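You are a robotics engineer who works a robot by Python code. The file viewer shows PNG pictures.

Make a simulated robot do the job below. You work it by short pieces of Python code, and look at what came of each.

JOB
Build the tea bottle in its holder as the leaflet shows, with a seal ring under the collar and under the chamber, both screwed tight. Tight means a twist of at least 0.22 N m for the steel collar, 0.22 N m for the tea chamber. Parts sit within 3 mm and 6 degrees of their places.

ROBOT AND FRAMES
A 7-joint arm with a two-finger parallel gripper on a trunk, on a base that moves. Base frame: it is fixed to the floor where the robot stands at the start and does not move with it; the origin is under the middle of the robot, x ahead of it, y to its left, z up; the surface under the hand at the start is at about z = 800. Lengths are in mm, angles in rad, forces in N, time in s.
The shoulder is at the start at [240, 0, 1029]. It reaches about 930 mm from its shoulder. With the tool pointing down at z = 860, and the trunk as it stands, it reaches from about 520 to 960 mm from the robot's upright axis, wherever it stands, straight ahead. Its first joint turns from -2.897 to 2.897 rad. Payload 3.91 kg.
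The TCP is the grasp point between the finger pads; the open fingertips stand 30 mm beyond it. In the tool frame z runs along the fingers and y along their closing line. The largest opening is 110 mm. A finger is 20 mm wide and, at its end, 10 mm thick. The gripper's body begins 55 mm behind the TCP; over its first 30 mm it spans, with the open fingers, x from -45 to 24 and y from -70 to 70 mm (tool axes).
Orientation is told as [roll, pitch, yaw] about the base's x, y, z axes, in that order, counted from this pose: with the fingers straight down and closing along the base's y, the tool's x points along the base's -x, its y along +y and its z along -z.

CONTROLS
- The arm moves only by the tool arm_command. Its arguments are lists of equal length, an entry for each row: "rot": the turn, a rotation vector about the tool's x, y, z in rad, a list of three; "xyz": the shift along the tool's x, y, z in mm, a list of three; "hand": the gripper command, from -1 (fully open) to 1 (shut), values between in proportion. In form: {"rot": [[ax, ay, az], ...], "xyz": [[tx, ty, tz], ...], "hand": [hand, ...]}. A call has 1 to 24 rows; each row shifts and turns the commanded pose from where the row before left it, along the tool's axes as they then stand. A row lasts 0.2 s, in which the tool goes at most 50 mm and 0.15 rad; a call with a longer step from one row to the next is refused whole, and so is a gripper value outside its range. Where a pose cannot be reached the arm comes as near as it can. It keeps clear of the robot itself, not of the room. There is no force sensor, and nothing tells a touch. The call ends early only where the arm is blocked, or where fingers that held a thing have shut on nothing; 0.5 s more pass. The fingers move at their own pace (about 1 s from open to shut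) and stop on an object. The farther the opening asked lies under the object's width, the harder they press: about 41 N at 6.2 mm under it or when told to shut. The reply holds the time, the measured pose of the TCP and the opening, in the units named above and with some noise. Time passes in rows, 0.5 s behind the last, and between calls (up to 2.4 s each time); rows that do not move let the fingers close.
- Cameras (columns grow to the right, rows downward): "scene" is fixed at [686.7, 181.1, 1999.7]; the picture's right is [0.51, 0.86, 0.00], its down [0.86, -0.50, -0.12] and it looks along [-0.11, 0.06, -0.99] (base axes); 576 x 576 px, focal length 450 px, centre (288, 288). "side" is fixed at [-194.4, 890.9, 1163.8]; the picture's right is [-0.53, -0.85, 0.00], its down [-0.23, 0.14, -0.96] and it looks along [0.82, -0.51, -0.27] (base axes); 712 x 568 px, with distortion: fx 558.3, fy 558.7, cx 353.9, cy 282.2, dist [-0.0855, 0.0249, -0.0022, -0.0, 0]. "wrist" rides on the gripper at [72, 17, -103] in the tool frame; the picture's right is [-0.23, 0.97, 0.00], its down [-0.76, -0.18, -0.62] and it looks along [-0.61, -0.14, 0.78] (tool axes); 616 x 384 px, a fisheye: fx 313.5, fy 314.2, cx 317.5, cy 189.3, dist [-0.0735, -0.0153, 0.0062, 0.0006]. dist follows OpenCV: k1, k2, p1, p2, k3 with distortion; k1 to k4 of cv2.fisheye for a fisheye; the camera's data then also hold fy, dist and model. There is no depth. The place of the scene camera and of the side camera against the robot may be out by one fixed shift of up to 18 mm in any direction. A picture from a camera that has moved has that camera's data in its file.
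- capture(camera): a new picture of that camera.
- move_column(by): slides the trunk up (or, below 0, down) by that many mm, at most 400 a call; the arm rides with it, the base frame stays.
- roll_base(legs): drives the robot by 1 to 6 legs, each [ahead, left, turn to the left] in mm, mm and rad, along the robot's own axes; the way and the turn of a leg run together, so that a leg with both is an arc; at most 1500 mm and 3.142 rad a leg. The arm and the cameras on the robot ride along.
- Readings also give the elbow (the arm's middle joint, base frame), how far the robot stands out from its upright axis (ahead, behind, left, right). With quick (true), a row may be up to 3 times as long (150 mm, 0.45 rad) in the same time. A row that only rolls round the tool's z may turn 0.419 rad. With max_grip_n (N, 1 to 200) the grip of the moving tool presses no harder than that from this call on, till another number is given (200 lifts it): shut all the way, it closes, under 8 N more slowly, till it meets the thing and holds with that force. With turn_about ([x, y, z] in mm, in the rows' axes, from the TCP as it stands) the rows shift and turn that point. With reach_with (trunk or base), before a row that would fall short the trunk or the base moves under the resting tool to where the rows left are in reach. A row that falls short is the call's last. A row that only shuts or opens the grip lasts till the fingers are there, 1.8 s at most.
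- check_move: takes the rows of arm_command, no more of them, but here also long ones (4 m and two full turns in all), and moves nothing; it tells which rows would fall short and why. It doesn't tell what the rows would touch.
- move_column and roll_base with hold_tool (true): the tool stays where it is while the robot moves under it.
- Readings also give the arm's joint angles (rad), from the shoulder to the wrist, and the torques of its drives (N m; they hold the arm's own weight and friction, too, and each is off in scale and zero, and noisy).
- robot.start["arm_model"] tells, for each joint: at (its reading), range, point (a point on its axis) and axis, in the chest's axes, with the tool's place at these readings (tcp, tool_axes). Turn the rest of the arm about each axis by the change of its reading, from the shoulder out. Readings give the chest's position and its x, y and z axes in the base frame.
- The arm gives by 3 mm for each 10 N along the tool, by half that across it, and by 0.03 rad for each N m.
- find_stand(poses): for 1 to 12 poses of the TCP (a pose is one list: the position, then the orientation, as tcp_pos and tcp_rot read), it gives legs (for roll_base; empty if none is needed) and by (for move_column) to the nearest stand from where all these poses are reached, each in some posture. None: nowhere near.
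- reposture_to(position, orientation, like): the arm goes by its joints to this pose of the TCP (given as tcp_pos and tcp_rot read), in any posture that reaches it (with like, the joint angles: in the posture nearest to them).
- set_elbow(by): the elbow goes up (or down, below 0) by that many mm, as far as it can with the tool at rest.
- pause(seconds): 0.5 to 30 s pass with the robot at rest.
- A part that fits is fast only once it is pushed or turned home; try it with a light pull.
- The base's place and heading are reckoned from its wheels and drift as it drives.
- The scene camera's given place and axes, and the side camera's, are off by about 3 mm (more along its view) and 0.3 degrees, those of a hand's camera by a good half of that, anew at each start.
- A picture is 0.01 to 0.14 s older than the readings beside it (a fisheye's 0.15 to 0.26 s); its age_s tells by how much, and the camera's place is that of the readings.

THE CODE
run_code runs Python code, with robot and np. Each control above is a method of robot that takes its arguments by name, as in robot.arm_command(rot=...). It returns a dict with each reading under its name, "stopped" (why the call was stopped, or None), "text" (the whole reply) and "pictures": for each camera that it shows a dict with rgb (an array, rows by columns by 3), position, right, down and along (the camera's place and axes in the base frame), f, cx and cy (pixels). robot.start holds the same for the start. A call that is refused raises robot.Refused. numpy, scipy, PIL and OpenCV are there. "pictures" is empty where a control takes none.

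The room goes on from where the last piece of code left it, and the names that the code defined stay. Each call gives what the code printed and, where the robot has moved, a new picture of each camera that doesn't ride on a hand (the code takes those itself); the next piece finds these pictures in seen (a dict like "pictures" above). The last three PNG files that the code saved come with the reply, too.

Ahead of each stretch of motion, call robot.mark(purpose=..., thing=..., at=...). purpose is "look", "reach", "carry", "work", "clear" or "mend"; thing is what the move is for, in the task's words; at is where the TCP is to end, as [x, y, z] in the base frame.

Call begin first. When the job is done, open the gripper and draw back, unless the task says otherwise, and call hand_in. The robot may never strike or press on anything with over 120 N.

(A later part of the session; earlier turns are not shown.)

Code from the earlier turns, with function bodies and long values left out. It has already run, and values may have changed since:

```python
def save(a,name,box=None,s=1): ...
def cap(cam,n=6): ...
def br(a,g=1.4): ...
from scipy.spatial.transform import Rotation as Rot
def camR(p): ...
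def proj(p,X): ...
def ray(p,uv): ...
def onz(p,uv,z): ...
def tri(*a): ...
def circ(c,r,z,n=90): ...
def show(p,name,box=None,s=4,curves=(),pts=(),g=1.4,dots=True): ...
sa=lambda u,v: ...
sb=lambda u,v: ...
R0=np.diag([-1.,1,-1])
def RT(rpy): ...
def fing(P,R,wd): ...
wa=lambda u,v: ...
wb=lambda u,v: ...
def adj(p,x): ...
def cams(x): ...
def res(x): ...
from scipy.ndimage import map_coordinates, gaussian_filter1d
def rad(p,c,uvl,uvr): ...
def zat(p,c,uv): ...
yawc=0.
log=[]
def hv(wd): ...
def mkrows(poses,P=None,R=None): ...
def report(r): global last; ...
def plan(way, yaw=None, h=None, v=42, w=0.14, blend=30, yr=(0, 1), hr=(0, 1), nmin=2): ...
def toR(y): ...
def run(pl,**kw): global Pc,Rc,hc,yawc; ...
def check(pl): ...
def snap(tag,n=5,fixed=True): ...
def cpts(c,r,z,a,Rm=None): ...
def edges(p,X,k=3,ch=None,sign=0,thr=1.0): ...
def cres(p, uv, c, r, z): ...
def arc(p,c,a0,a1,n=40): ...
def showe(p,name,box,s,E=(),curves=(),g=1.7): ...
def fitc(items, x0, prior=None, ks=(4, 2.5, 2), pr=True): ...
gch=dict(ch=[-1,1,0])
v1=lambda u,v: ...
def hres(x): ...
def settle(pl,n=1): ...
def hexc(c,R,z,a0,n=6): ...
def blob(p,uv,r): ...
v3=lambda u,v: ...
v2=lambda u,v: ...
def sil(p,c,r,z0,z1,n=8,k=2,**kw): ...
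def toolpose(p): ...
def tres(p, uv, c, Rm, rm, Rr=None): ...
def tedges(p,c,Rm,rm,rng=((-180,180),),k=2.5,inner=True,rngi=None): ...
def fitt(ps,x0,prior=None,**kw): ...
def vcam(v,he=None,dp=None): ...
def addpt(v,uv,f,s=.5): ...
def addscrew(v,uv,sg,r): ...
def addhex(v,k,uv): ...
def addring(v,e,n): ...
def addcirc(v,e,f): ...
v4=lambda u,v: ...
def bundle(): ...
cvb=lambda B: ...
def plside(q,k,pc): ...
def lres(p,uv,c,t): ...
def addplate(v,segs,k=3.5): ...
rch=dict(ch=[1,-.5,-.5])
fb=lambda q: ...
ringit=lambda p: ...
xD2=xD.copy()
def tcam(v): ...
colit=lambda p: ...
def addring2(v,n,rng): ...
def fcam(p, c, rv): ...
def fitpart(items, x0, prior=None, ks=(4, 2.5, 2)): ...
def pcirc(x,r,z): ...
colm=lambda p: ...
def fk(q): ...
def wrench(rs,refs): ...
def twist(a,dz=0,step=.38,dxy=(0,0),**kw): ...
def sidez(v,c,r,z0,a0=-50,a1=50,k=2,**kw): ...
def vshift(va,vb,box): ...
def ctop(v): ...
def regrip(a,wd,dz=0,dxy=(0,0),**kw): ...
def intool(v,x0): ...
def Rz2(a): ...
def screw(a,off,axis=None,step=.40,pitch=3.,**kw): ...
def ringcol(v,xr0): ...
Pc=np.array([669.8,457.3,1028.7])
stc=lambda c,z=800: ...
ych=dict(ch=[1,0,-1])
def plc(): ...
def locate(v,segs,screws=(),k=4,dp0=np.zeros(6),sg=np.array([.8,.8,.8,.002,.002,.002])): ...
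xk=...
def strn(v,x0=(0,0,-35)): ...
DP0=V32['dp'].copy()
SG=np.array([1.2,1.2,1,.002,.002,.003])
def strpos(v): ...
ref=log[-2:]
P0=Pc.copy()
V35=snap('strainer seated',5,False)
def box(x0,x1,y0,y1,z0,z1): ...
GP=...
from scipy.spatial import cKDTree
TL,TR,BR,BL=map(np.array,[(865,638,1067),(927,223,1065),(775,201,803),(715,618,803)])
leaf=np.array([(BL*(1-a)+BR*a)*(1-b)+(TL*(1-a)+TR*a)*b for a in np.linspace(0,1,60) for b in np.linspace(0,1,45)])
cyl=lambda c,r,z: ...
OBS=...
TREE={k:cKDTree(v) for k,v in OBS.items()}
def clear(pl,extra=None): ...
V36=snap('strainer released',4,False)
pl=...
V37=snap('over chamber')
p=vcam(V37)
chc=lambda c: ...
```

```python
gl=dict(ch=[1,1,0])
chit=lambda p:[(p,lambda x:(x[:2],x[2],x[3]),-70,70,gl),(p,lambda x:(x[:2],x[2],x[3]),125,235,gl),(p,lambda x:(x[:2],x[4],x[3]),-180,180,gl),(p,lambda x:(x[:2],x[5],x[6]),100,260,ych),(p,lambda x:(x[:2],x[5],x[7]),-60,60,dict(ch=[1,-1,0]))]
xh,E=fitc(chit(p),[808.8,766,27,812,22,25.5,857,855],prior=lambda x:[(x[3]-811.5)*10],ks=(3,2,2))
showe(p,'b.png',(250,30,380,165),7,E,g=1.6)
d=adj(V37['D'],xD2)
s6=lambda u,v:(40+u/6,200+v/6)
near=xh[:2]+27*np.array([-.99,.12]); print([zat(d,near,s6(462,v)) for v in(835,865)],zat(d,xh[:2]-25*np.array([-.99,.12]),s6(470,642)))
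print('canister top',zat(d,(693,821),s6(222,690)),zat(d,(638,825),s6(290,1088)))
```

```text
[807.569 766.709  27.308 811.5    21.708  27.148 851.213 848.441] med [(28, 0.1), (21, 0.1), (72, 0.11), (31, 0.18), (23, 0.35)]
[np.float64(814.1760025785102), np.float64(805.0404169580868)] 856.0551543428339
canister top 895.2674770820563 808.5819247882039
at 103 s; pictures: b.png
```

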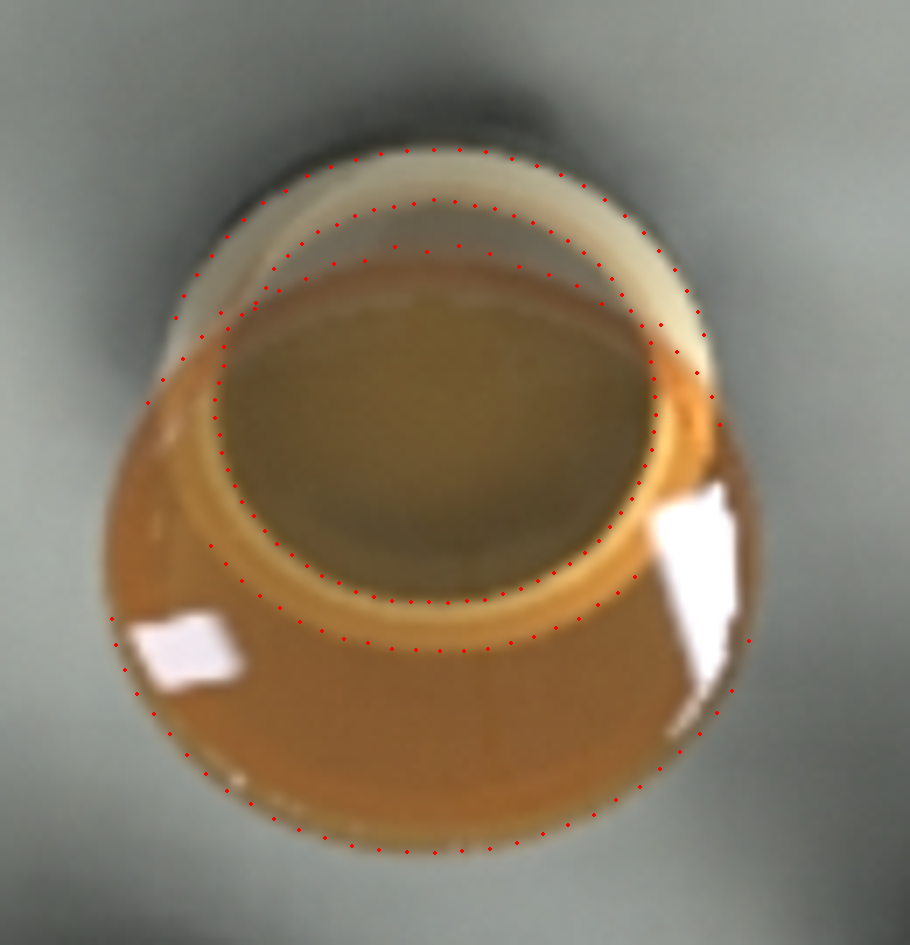

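```python
robot.mark(purpose='reach',thing='tea chamber',at=[807,766.8,849])
pl=plan([(808.3,766.5,890),(808.3,766.5,848.5)],h=hv(70),v=22,blend=10); pl+=[(pl[-1][0],yawc,1.0)]
r=run(pl,max_grip_n=20)
V38=snap('chamber gripped',5)
pt=tcam(V38)
xh1,E=fitc(chit(pt)[:3],[0,0,27.5,-39,21.85,27.3,1,-2],prior=lambda x:[(x[4]-21.87)*100,x[5]-27.3,x[6]-1,x[7]+2],ks=(4,3,2,2))
showe(pt,'a.png',(220,40,420,230),5.5,E,g=1.6)
show(adj(V38['D'],xD2),'c.png',(40,200,220,380),5)
```

```text
rows 6 t 106.1 tcp [805.4, 766.2, 848.1] [0.003, 0.0, -3.086] w 53.5 err [-2.9 -0.3 -0.4] stopped None
  q [-1.103, 1.634, 1.599, 1.161, 1.497, 1.569, -0.115] tau [0.08, 20.2, -8.41, -0.78, -0.15, -0.01, 0.05] elbow [445.0, 753.2, 1051.9] chest [149.7, 448.7, 1029.4]
[ -0.693  -0.152  27.433 -37.469  21.87   27.3     1.     -2.   ] med [(26, 0.1), (22, 0.11), (72, 0.11)]
at 106 s; pictures: scene, side, a.png, c.png
```

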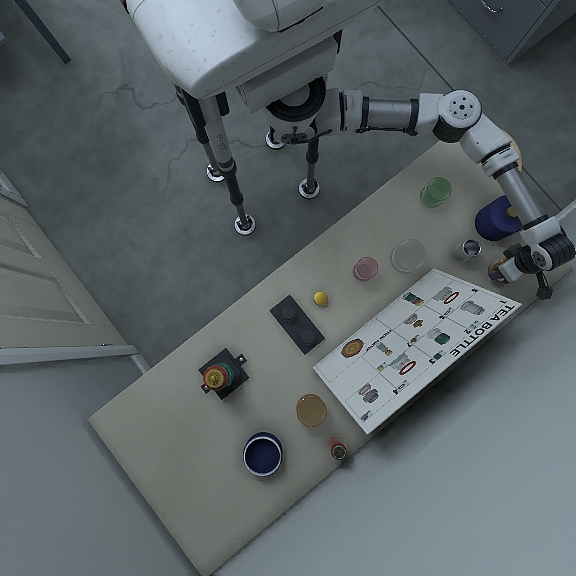

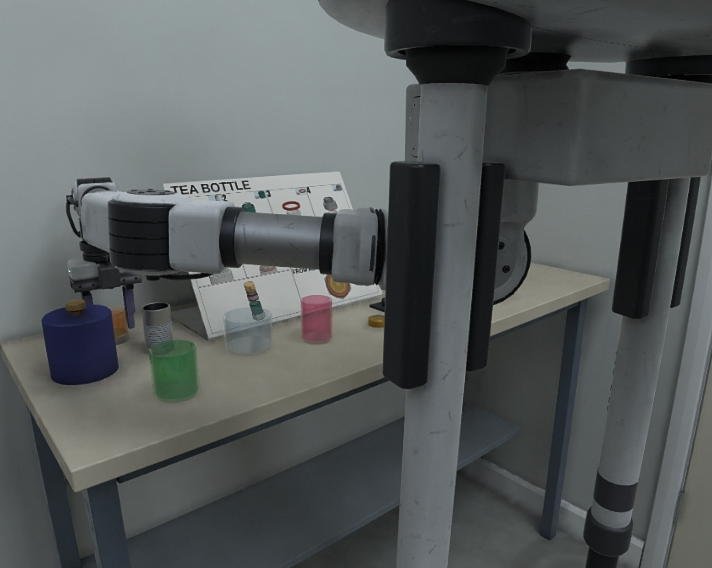

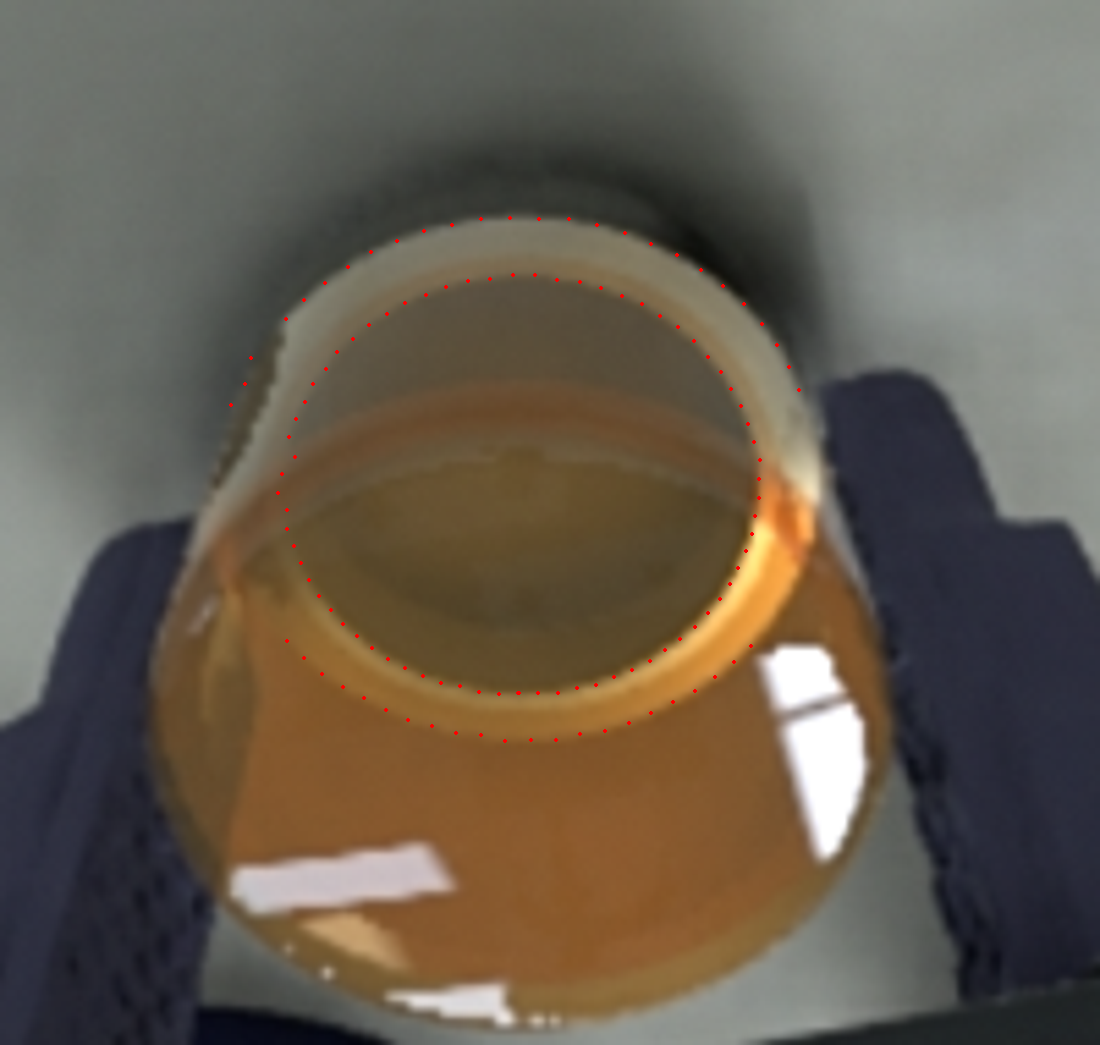

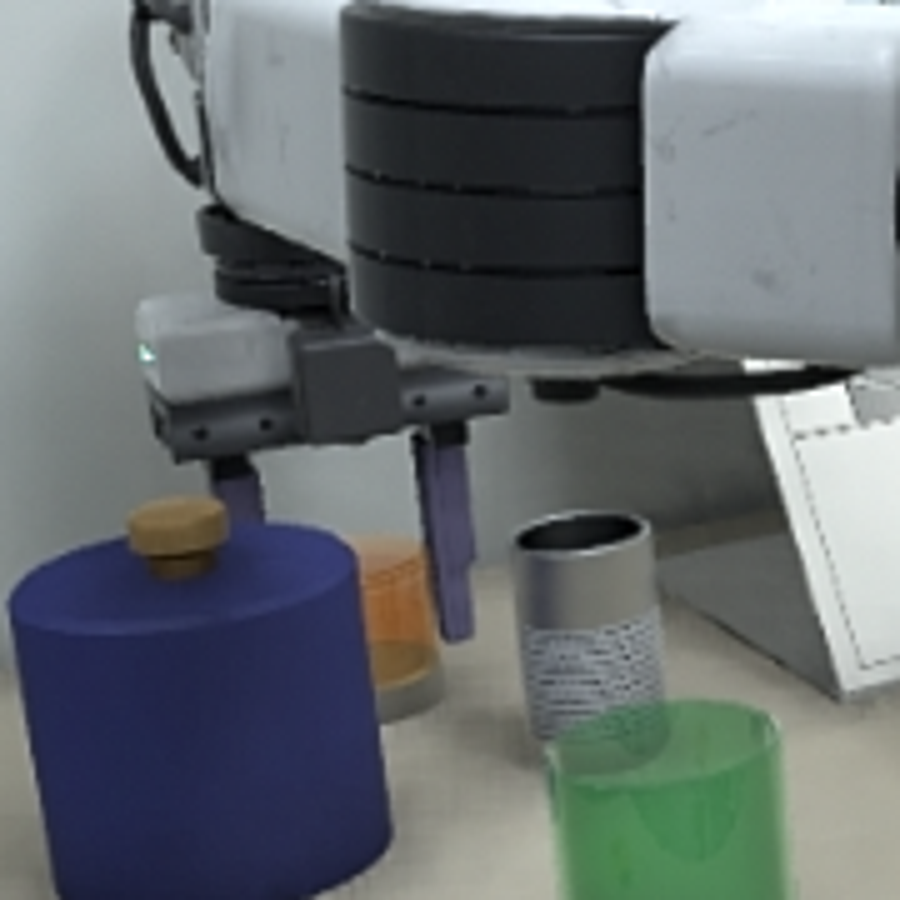

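```python
pl=plan([(808.3,766.5,990),(690,690,1005),(674.4,-5.2,1048),(674.4,-5.2,1011)],yaw=4.5,blend=[45,120,18],v=46,yr=(.4,.98)); check(pl); clear(pl,circ((0,0),28,48,16))
robot.mark(purpose='carry',thing='tea chamber',at=[673,-5,1000])
run(pl)
report(robot.pause(seconds=0.5)); ref=log[-2:]
V39=snap('chamber over collar',6,False)
seg39=[(3,-42,-15),(3,15,42),(0,-42,0),(2,15,40)]
p,E=locate(V39,seg39,screws=(1,),k=5,dp0=DP0,sg=SG)
showe(p,'a.png',(220,0,420,200),6,E,curves=[pcirc(xk,29,0),pcirc(xk,29,21.3),circ(xk,20.5,958.5)],g=1.5)
```

```text
24 every row is in reach
{'leaflet': 49, 'canister': 16, 'can': 36, 'green': 135, 'pink': 85, 'clear': 86}
rows 24 t 111.2 tcp [672.6, -2.7, 1012.4] [-0.002, 0.003, -1.782] w 53.5 err [-1.8  2.5  1.4] stopped None
  q [0.23, 1.984, 1.669, 1.127, 1.155, 1.665, -2.716] tau [-0.89, 19.22, -8.13, -2.82, -0.08, 0.02, 0.06] elbow [565.6, 337.9, 1173.5] chest [149.8, 448.7, 1029.0]
t 111.7 tcp [672.7, -2.5, 1012.5] [-0.002, 0.003, -1.782] w 53.5 err [-1.7  2.7  1.5] stopped None
  q [0.23, 1.984, 1.669, 1.127, 1.155, 1.665, -2.714] tau [-0.15, 19.87, -7.45, -2.98, -0.04, 0.05, 0.09] elbow [565.6, 337.9, 1173.5] chest [149.8, 448.6, 1029.0]
chamber over collar [7, 8, 8, 8]
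chamber over collar [6, 8, 8, 8]
dp [-1.13  -5.217 -0.178 -0.559  0.254 -3.079] true tcp [ 671.57    -7.717 1012.322] cost 5.8315982391783745
at 112 s; pictures: scene, side, a.png
```

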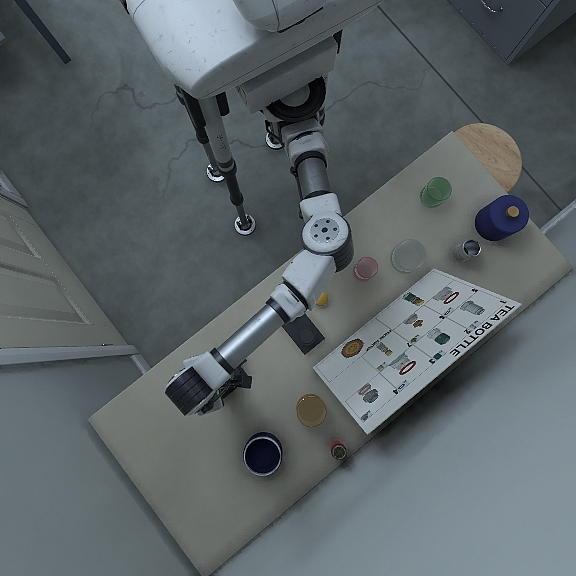

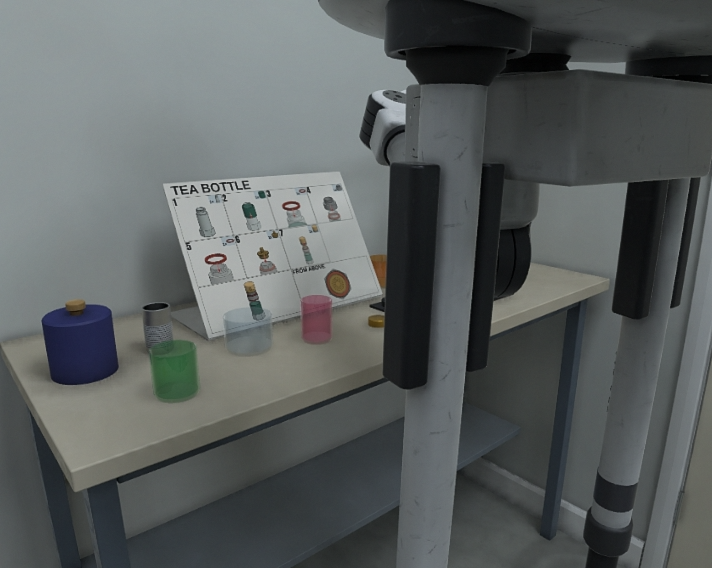

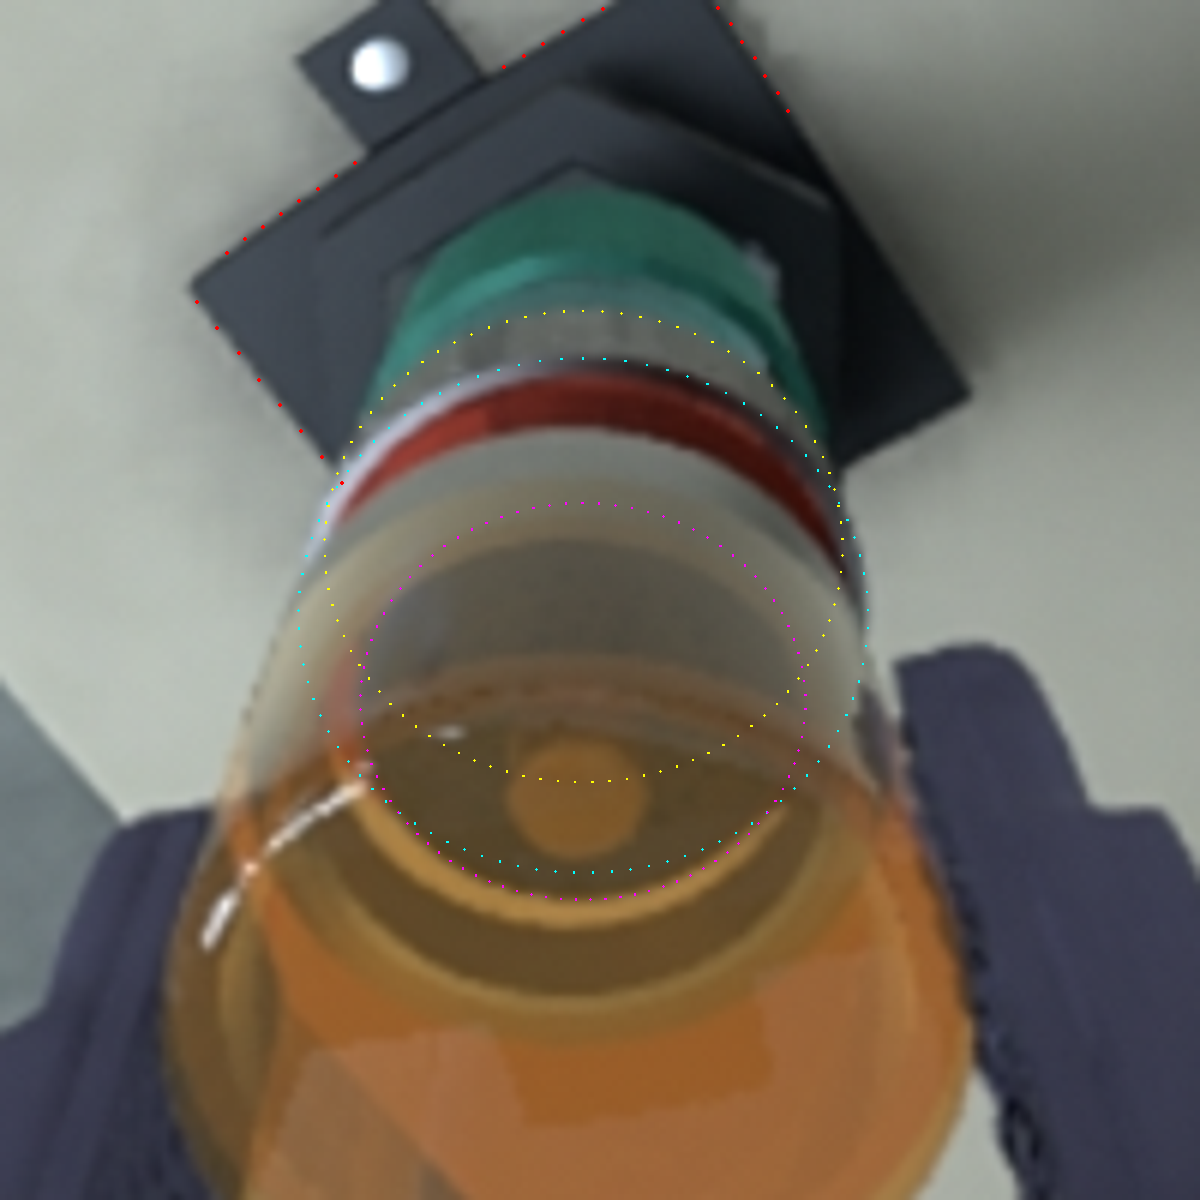

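```python
chm=lambda p:[(p,21.87,10.5,-50,50,gl),(p,21.87,10.5,120,240,gl),(p,21.87,0,130,230,gl),(p,27.5,0,-45,50,rch)]
def chpos(v,x0):
    p=vcam(v,dp=v['dp'])
    xc,E=fitpart(chm(p),x0,prior=lambda x:x[3:]/.004,ks=(2.5,2,1.5))
    return p,xc,E
p,xc,E=chpos(V39,[671.5,-7,964.3,0,0])
xf,Ef=fitc([(p,lambda x:(x[:2],20.7,958.2),130,230,gl),(p,lambda x:(x[:2],5.5,x[2]),80,280,gl)],[671.5,-8,975],ks=(1.5,1.5))
xk2,Ek=fitpart([(p,29,21.3,-70,-30,{}),(p,29,21.3,0,60,{}),(p,29,0,-40,40,gch)],[672,-8.4,917.5,0,0],prior=lambda x:np.r_[x[3:]/.002,(x[2]-917.5)*3],ks=(1.5,1.5))
showe(p,'a.png',(250,40,390,180),8,E+Ef+Ek,g=1.6)
```

```text
[672.076  -5.554 966.122] tilt deg [ 2.117 -0.052] med 0.3 [20, 24, 20, 17]
[671.773  -8.084 976.534] med [(20, 0.13), (40, 0.18)]
[672.238  -8.014 917.501] tilt deg [0.002 0.001] med 0.1 [6, 11, 16]
at 112 s; pictures: a.png
```

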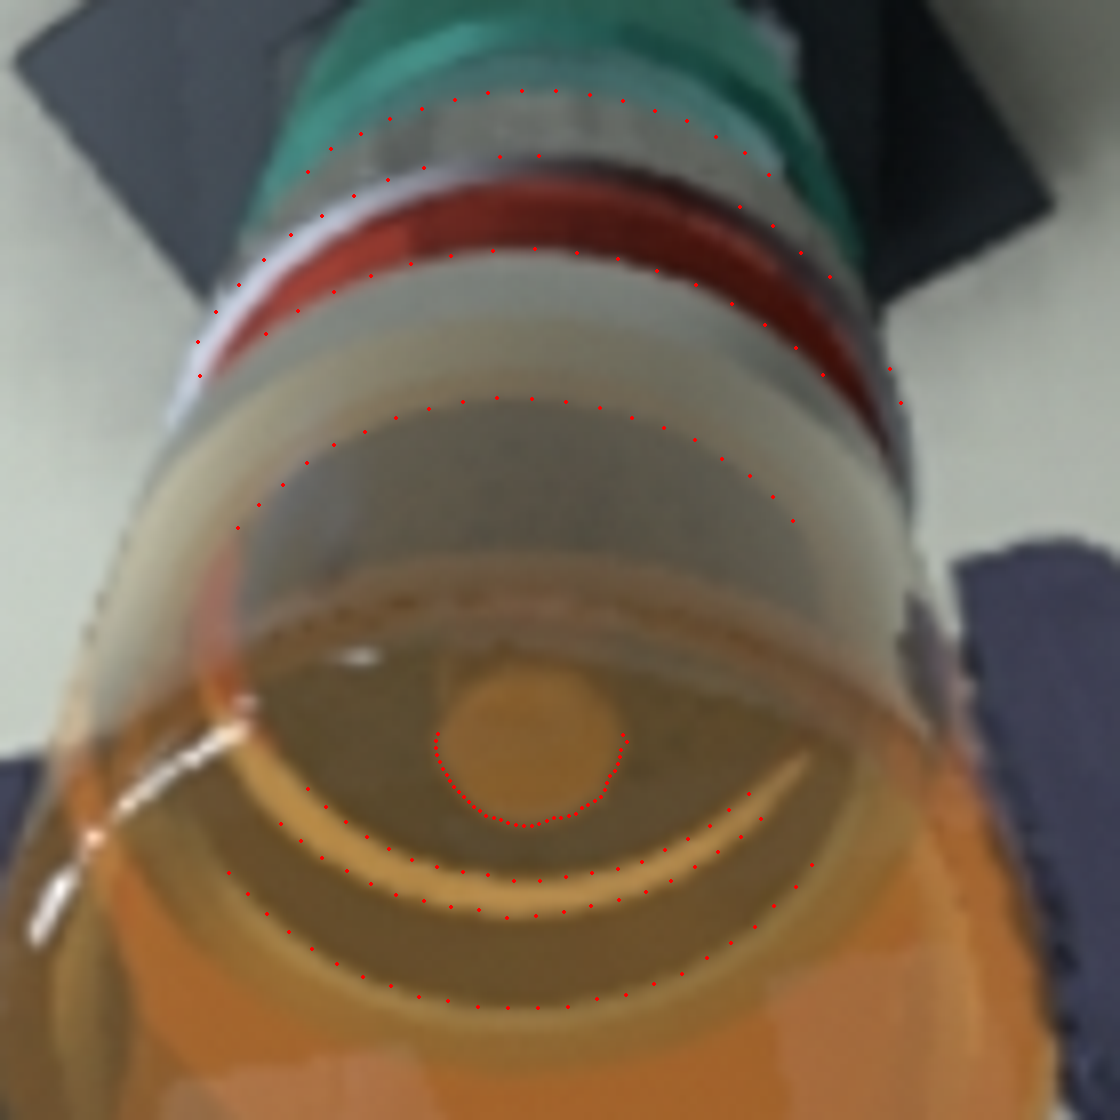

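```python
def chtool(v,x0):
    pt=tcam(v)
    return fitpart([(pt,21.87,10.5,-55,55,gl),(pt,21.87,10.5,115,245,gl),(pt,27.43,10.5,-50,50,ych),(pt,27.43,10.5,140,220,gl)],x0,prior=lambda x:x[3:]/.004,ks=(2.5,2,1.5))
for v in (V38,V39):
    xt,E=chtool(v,[-.7,-.15,-48,0,0]); pt=tcam(v)
    fitc([(pt,lambda x:(x[:2],27.3,x[2]),110,250,ych)],[-.7,0,3],prior=lambda x:[(x[2]-3)*10],ks=(4,2,2))
fitc([(pt,lambda x:(xt[:2],x[0],x[1]),130,230,gl),(pt,lambda x:(xt[:2],27.43,x[1]),-45,50,rch)],[21.9,-48],ks=(2.5,2))
Rt=Rot.from_rotvec(V39['dp'][3:]).as_matrix()@RT(V39['r']['tcp_rot'])@R0
print('mouth',np.array(V39['r']['tcp_pos'])+V39['dp'][:3]+Rt@xt[:3])
```

```text
[ -0.631  -0.137 -48.094] tilt deg [-0.028  0.001] med 0.1 [22, 26, 20, 16]
[-0.898 -0.061  2.996] med [(28, 0.21)]
[ -0.678  -0.19  -48.168] tilt deg [-0.031  0.005] med 0.19 [22, 26, 20, 16]
[-0.954 -0.09   2.994] med [(28, 0.2)]
[ 22.752 -51.178] med [(20, 0.13), (19, 0.17)]
mouth [671.452  -6.88  964.155]
at 112 s; pictures: none, as the robot has not moved
```

```python
P0=Pc+[.6,-.8,0]
run([(P0+[0,0,z],yawc,1.) for z in (-1.5,-4,-7,-10,-12.5,-14)])
report(robot.pause(seconds=0.5))
print(wrench(log[-2:],ref))
V40=snap('chamber set on',5,False)
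def chwhere(v,segs,screws):
    p,E=locate(v,segs,screws=screws,k=5,dp0=DP0,sg=SG); xt,E2=chtool(v,[-.7,-.15,-48,0,0])
    Rt=Rot.from_rotvec(v['dp'][3:]).as_matrix()@RT(v['r']['tcp_rot'])@R0
    print('mouth',np.array(v['r']['tcp_pos'])+v['dp'][:3]+Rt@xt[:3]); return p,xt,E+E2
p,xt,E=chwhere(V40,seg39,(1,))
showe(p,'a.png',(230,10,410,200),6,E,g=1.6)
```

```text
rows 6 t 113.2 tcp [672.0, -6.0, 1001.0] [0.002, 0.004, -1.782] w 53.5 err [-3.  0.  4.] stopped None
  q [0.234, 1.97, 1.679, 1.134, 1.168, 1.648, -2.719] tau [-0.01, 16.79, -6.15, -1.7, -0.11, -0.38, -0.06] elbow [567.5, 336.0, 1168.8] chest [150.3, 449.4, 1029.6]
t 113.7 tcp [672.0, -6.0, 1001.0] [0.002, 0.004, -1.782] w 53.5 err [-3.  0.  4.] stopped None
  q [0.234, 1.97, 1.679, 1.134, 1.168, 1.648, -2.719] tau [0.21, 16.28, -6.3, -1.58, -0.15, -0.31, 0.05] elbow [567.5, 336.0, 1168.8] chest [150.3, 449.4, 1029.5]
[-0.325 -1.655 -6.129 -0.034 -0.067  0.078]
chamber set on [6, 8, 8, 7]
chamber set on [6, 8, 7, 7]
dp [-0.353 -4.005 -0.134  0.054 -0.136 -3.389] true tcp [ 671.647  -10.005 1000.866] cost 4.465406485704097
[ -0.726  -0.114 -48.085] tilt deg [-0.028  0.009] med 0.18 [22, 26, 19, 16]
mouth [671.832  -9.102 952.784]
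at 114 s; pictures: scene, side, a.png
```

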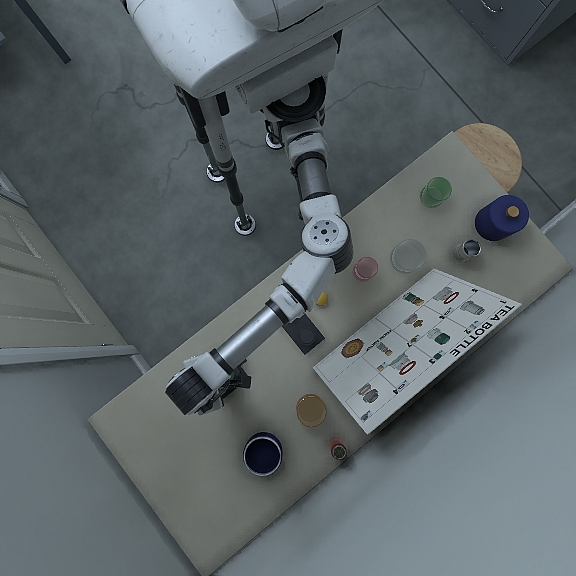

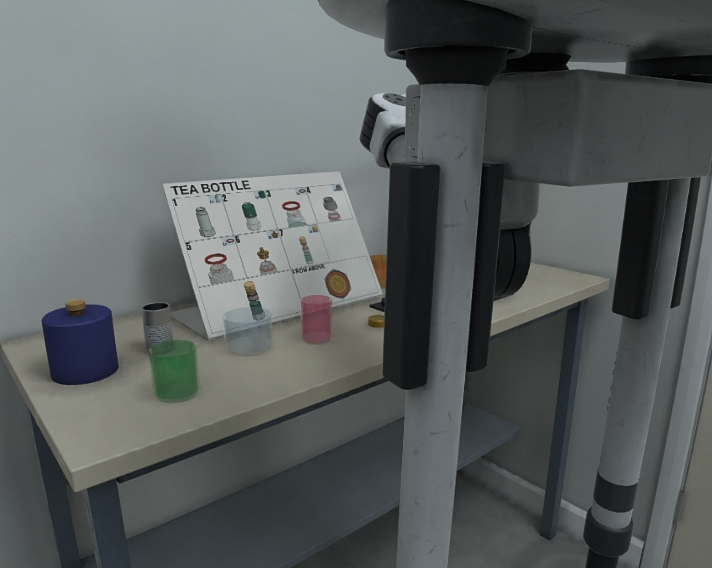

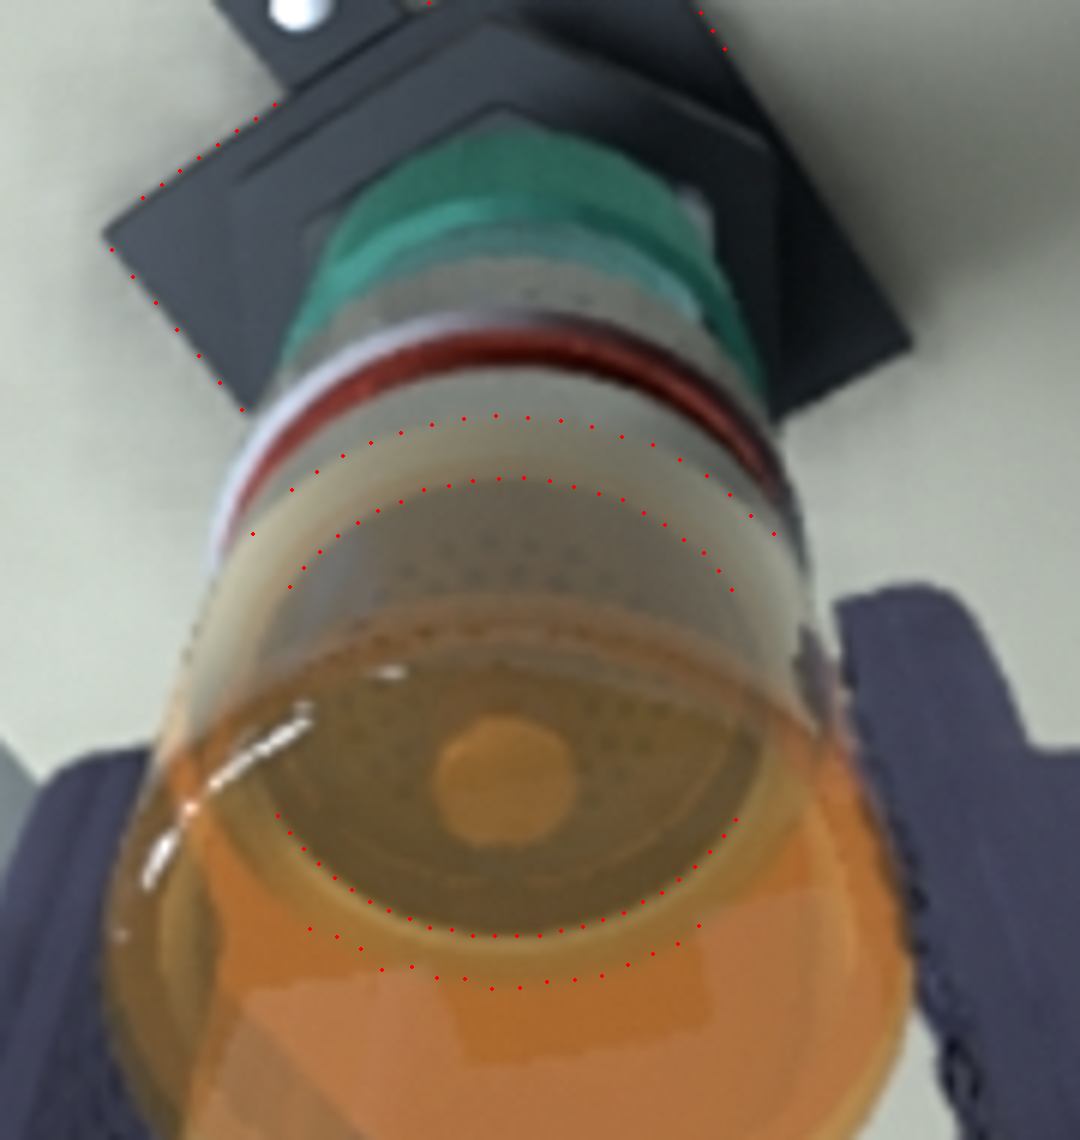

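```python
robot.mark(purpose='work',thing='tea chamber',at=[673,-4.5,998])
r=screw(5.55,xt,axis=(675,-4.7),pitch=2.0,max_grip_n=28)
print(wrench([r],ref))
V41=snap('chamber turned 1',4,False)
xt,E=chtool(V41,xt)
showe(tcam(V41),'a.png',(230,10,410,200),5,E,g=1.6)
```

```text
rows 14 t 116.9 tcp [673.8, -5.3, 999.1] [0.0, 0.001, -1.047] w 53.5 err [-1.66  -0.027  3.867] stopped None
  q [0.234, 1.784, 1.393, 1.14, 1.447, 1.817, 2.78] tau [-0.58, 17.75, -7.03, 0.04, -0.12, -0.13, 0.09] elbow [583.8, 335.2, 1108.9] chest [150.4, 449.2, 1029.5]
[-2.263  0.481 -4.07  -0.232 -0.385 -0.023]
[ -0.795  -0.133 -48.027] tilt deg [-0.023  0.014] med 0.18 [22, 26, 18, 16]
at 117 s; pictures: scene, side, a.png
```

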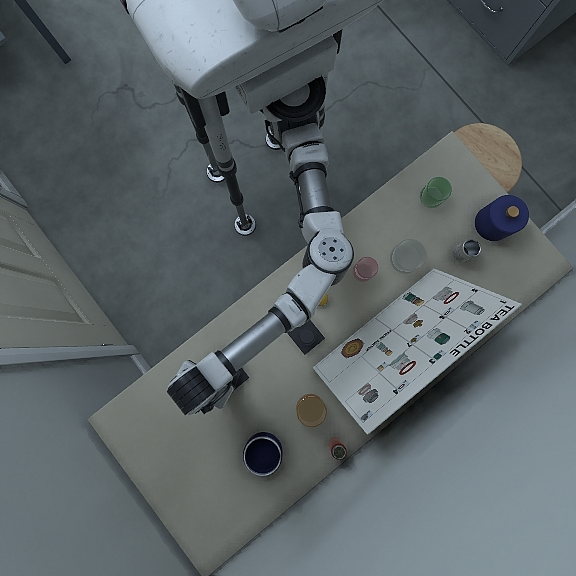

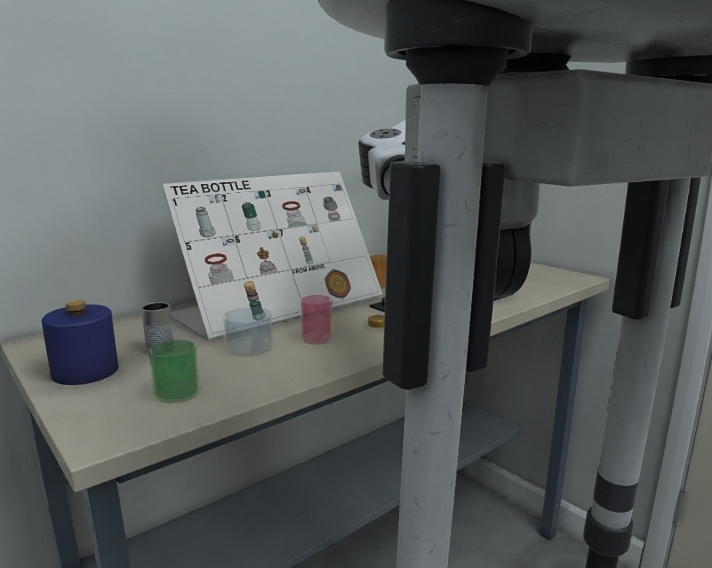

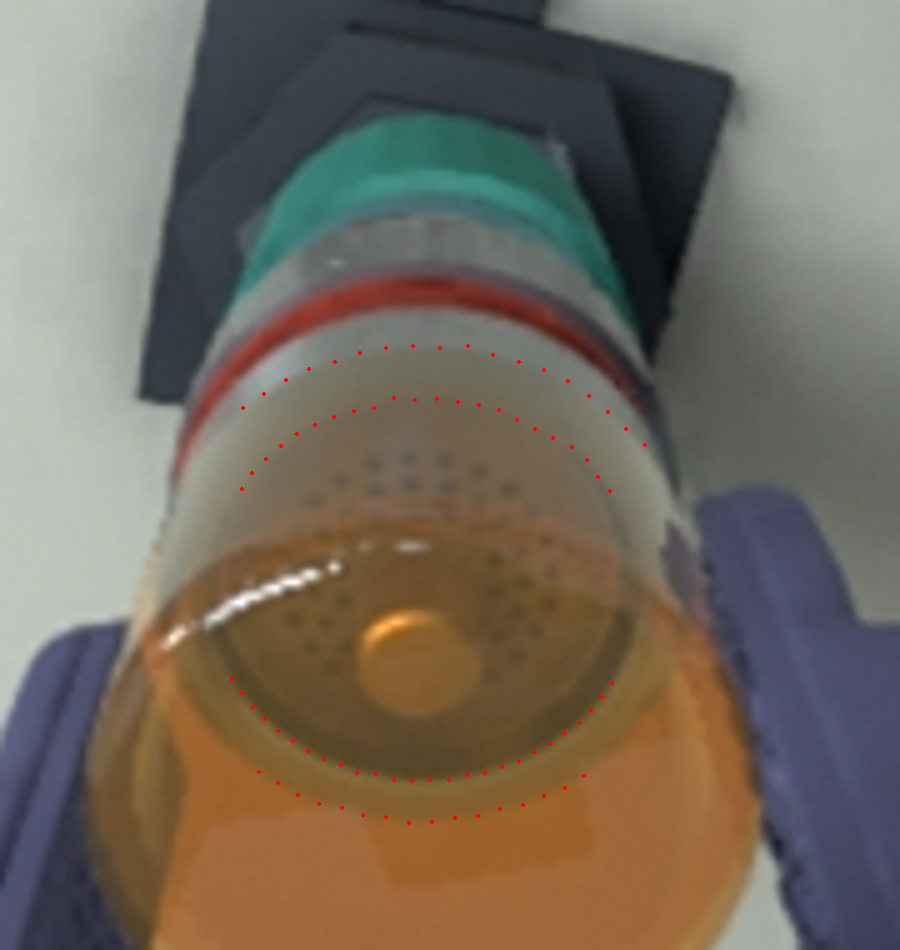

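```python
def chtool2(v,z0):
    pt=tcam(v); best=None
    for dx in np.arange(-3,3.1,.75):
        x=np.array([dx,-.15,z0,0,0]); q=fcam(pt,x[:3],x[3:]); sc=0
        for a0,a1 in((-55,55),(115,245)):
            a=arc(q,(0,0),a0,a1,20); g=q['rgb']@[1,1,0]
            f=lambda r:map_coordinates(g,(proj(q,cpts((0,0),r,10.5,a))-.5).T[::-1],order=1).mean()
            sc+=f(22.4)-f(21.3)
        if best is None or sc>best[0]: best=(sc,x)
    return chtool(v,best[1])
def chstate(tag):
    v=snap(tag,4,False); p,E=locate(v,seg39,screws=(1,),k=5,dp0=DP0,sg=SG); xt,E2=chtool2(v,-48)
    Rt=Rot.from_rotvec(v['dp'][3:]).as_matrix()@RT(v['r']['tcp_rot'])@R0
    m=np.array(v['r']['tcp_pos'])+v['dp'][:3]+Rt@xt[:3]; print('mouth',m); showe(p,'b.png',(230,10,410,200),5,E+E2,g=1.6); return xt,m
robot.mark(purpose='work',thing='tea chamber',at=[673,-4.5,995.5])
r0=regrip(5.55,70,dz=1,dxy=np.array([674.8,-4.8])-Pc[:2]); ref=[r0]
xt,m=chstate('chamber regrip 1')
assert np.linalg.norm(xt[:2])<3 and 948<m[2]<951.8
print('axis',Pc[:2]+Rz2(yawc)@xt[:2])
r=screw(5.55,xt,axis=(674.8,-4.7))
print(wrench([r],ref))
V42=snap('chamber turned 2',4,False); xt,E=chtool(V42,xt)
showe(tcam(V42),'a.png',(230,10,410,200),5,E,g=1.6)
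```

```text
rows 16 t 121.6 tcp [671.8, -3.3, 998.5] [0.003, 0.001, -1.784] w 53.8 err [-3.     1.5    2.267] stopped None
  q [0.234, 2.019, 1.763, 1.148, 1.087, 1.59, -2.702] tau [0.35, 19.27, -7.32, -3.37, -0.15, 0.13, 0.02] elbow [560.6, 337.9, 1181.0] chest [150.7, 449.1, 1029.1]
chamber regrip 1 [6, 8, 8, 8]
chamber regrip 1 [6, 8, 7, 7]
dp [-0.362 -5.548 -0.566 -0.655 -0.187 -3.831] true tcp [671.438  -8.848 997.934] cost 4.273932936685662
[  0.239   0.214 -47.594] tilt deg [-0.037  0.029] med 0.19 [22, 26, 20, 13]
mouth [671.754  -9.143 950.34 ]
axis [674.959  -5.079]
rows 14 t 124.9 tcp [672.6, -4.5, 996.2] [0.003, 0.006, -1.049] w 53.5 err [-1.895  0.099  2.617] stopped None
  q [0.236, 1.792, 1.415, 1.143, 1.429, 1.808, 2.779] tau [0.47, 19.25, -8.37, -0.29, -0.28, -0.41, 0.09] elbow [583.6, 332.5, 1115.7] chest [150.7, 449.1, 1029.1]
[-2.008 -0.705 -0.344 -0.354 -0.334 -0.081]
[ -0.146  -0.08  -46.724] tilt deg [ 0.019 -0.001] med 0.2 [18, 26, 18, 16]
at 125 s; pictures: scene, side, b.png, a.png
```

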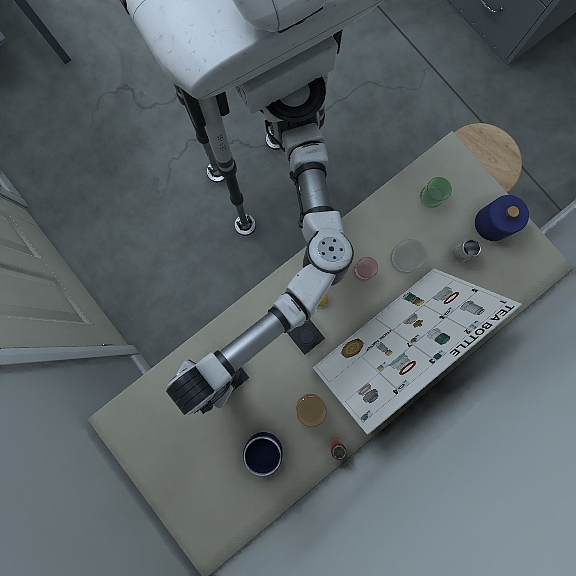

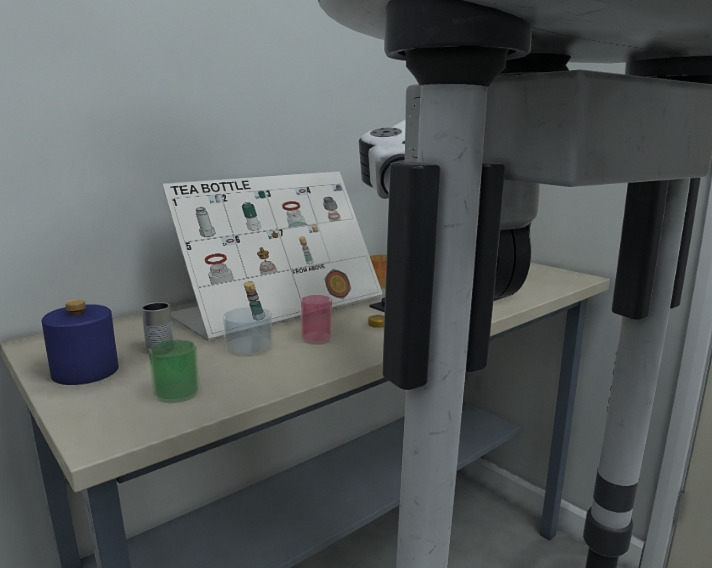

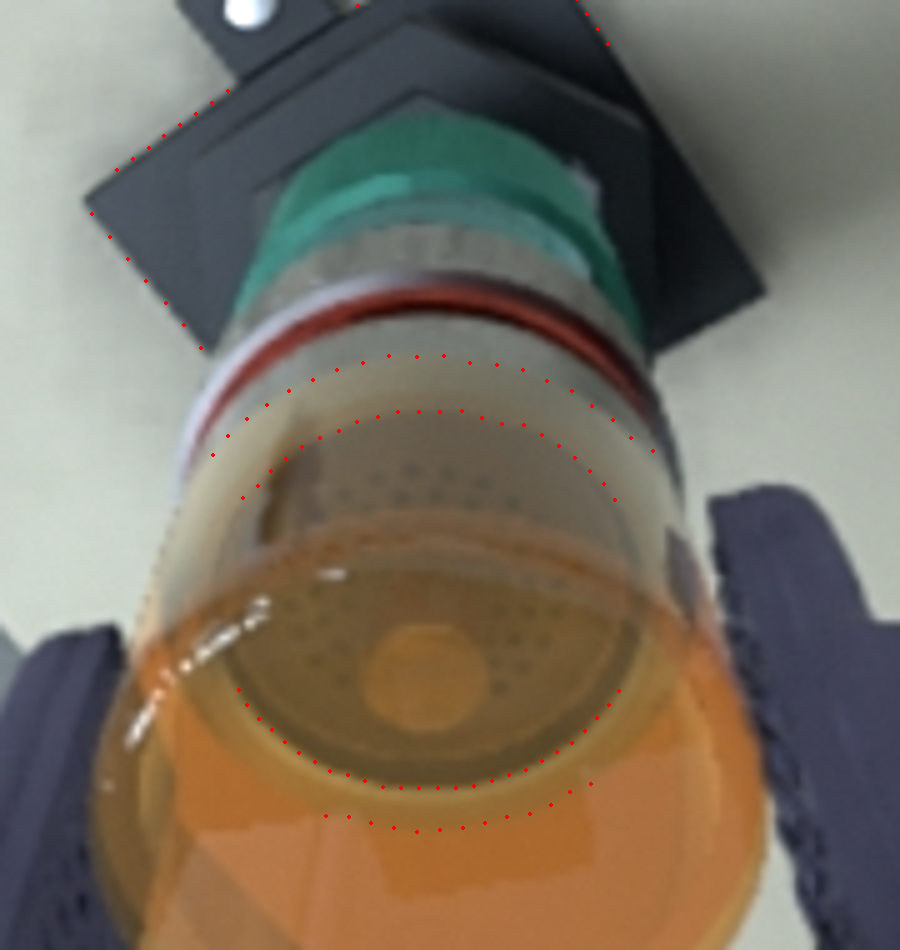

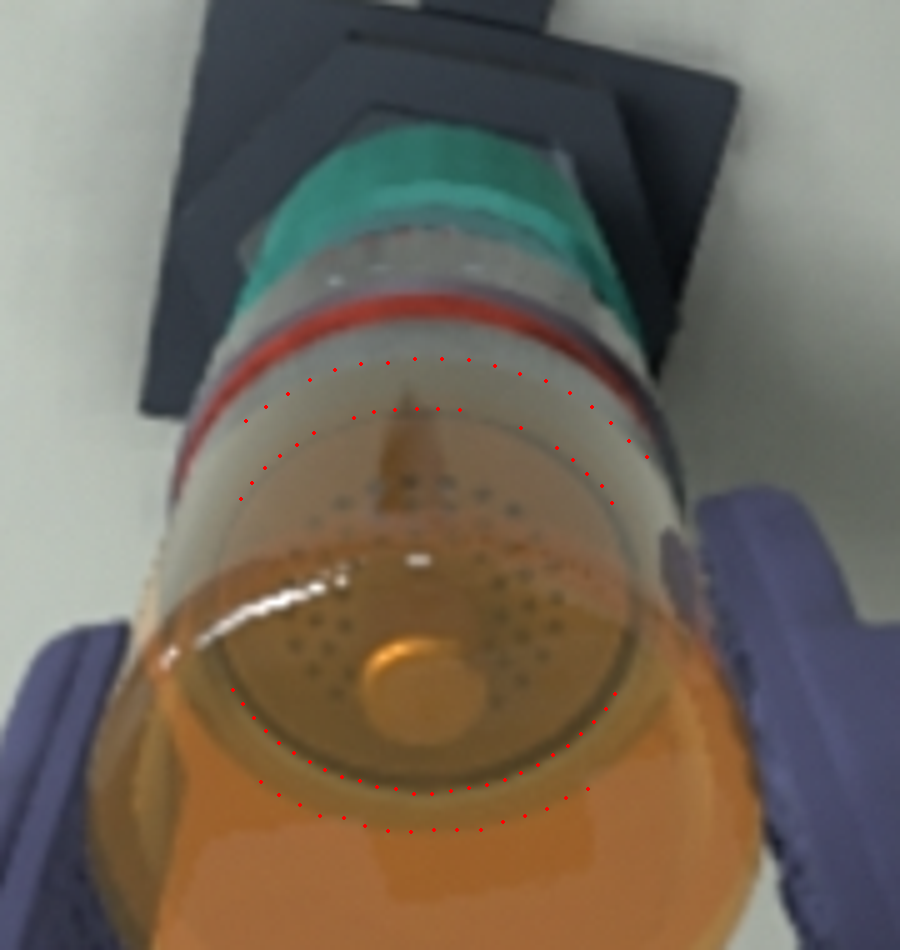

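```python
robot.mark(purpose='work',thing='tea chamber',at=[673,-4.5,993])
r0=regrip(5.55,70,dz=0,dxy=np.array([674.8,-4.8])-Pc[:2]); ref=[r0]
xt,m=chstate('chamber regrip 2')
assert np.linalg.norm(xt[:2])<3.5
r=screw(4.0,xt,axis=(674.8,-4.7))
while r['joint torques'][6]<0.22 and r['joint angles'][6]<2.3:
    r=screw(.775,xt)
V43=snap('chamber turned 3',4,False); xt,E=chtool(V43,xt)
showe(tcam(V43),'a.png',(230,10,410,200),5,E,g=1.6)
```

```text
rows 16 t 130.4 tcp [672.4, -4.3, 995.8] [0.002, -0.003, -1.781] w 53.5 err [-2.4    0.5    2.217] stopped None
  q [0.23, 2.011, 1.756, 1.155, 1.096, 1.587, -2.71] tau [-0.25, 19.22, -7.19, -3.34, -0.07, 0.01, 0.05] elbow [562.8, 339.1, 1175.8] chest [150.7, 449.1, 1029.9]
chamber regrip 2 [6, 8, 8, 8]
chamber regrip 2 [6, 8, 8, 7]
dp [-0.731 -4.587 -1.2   -0.211  0.011 -2.279] true tcp [671.669  -8.887 994.6  ] cost 6.8776375185158845
[ -0.19   -0.159 -47.025] tilt deg [0.    0.004] med 0.2 [22, 26, 20, 16]
mouth [671.615  -8.835 947.574]
rows 10 t 132.9 tcp [672.7, -4.1, 992.9] [0.003, -0.003, 0.503] w 53.5 err [-2.191  0.369  1.226] stopped None
  q [0.225, 1.824, 1.471, 1.15, 1.377, 1.766, 1.232] tau [0.77, 19.75, -8.99, 0.11, -0.47, -0.67, 0.16] elbow [578.4, 336.3, 1125.4] chest [150.7, 449.1, 1029.9]
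rows 2 t 133.8 tcp [672.6, -4.3, 992.5] [0.003, -0.002, -0.278] w 53.5 err [-2.426  0.299  1.196] stopped None
  q [0.227, 1.803, 1.442, 1.152, 1.408, 1.784, 2.007] tau [0.17, 20.16, -7.94, -0.42, -0.24, -0.15, 0.06] elbow [582.9, 335.6, 1114.4] chest [150.7, 449.1, 1029.9]
rows 2 t 134.6 tcp [671.5, -4.1, 992.4] [0.002, -0.001, -1.053] w 53.5 err [-3.532  0.686  1.466] stopped None
  q [0.225, 1.785, 1.414, 1.157, 1.435, 1.798, 2.779] tau [0.23, 19.08, -8.63, 0.04, -0.42, -0.22, 0.06] elbow [585.9, 336.8, 1114.6] chest [150.7, 449.1, 1029.9]
[ -0.056  -0.05  -46.712] tilt deg [0.012 0.009] med 0.28 [22, 26, 18, 16]
at 135 s; pictures: scene, side, b.png, a.png
```

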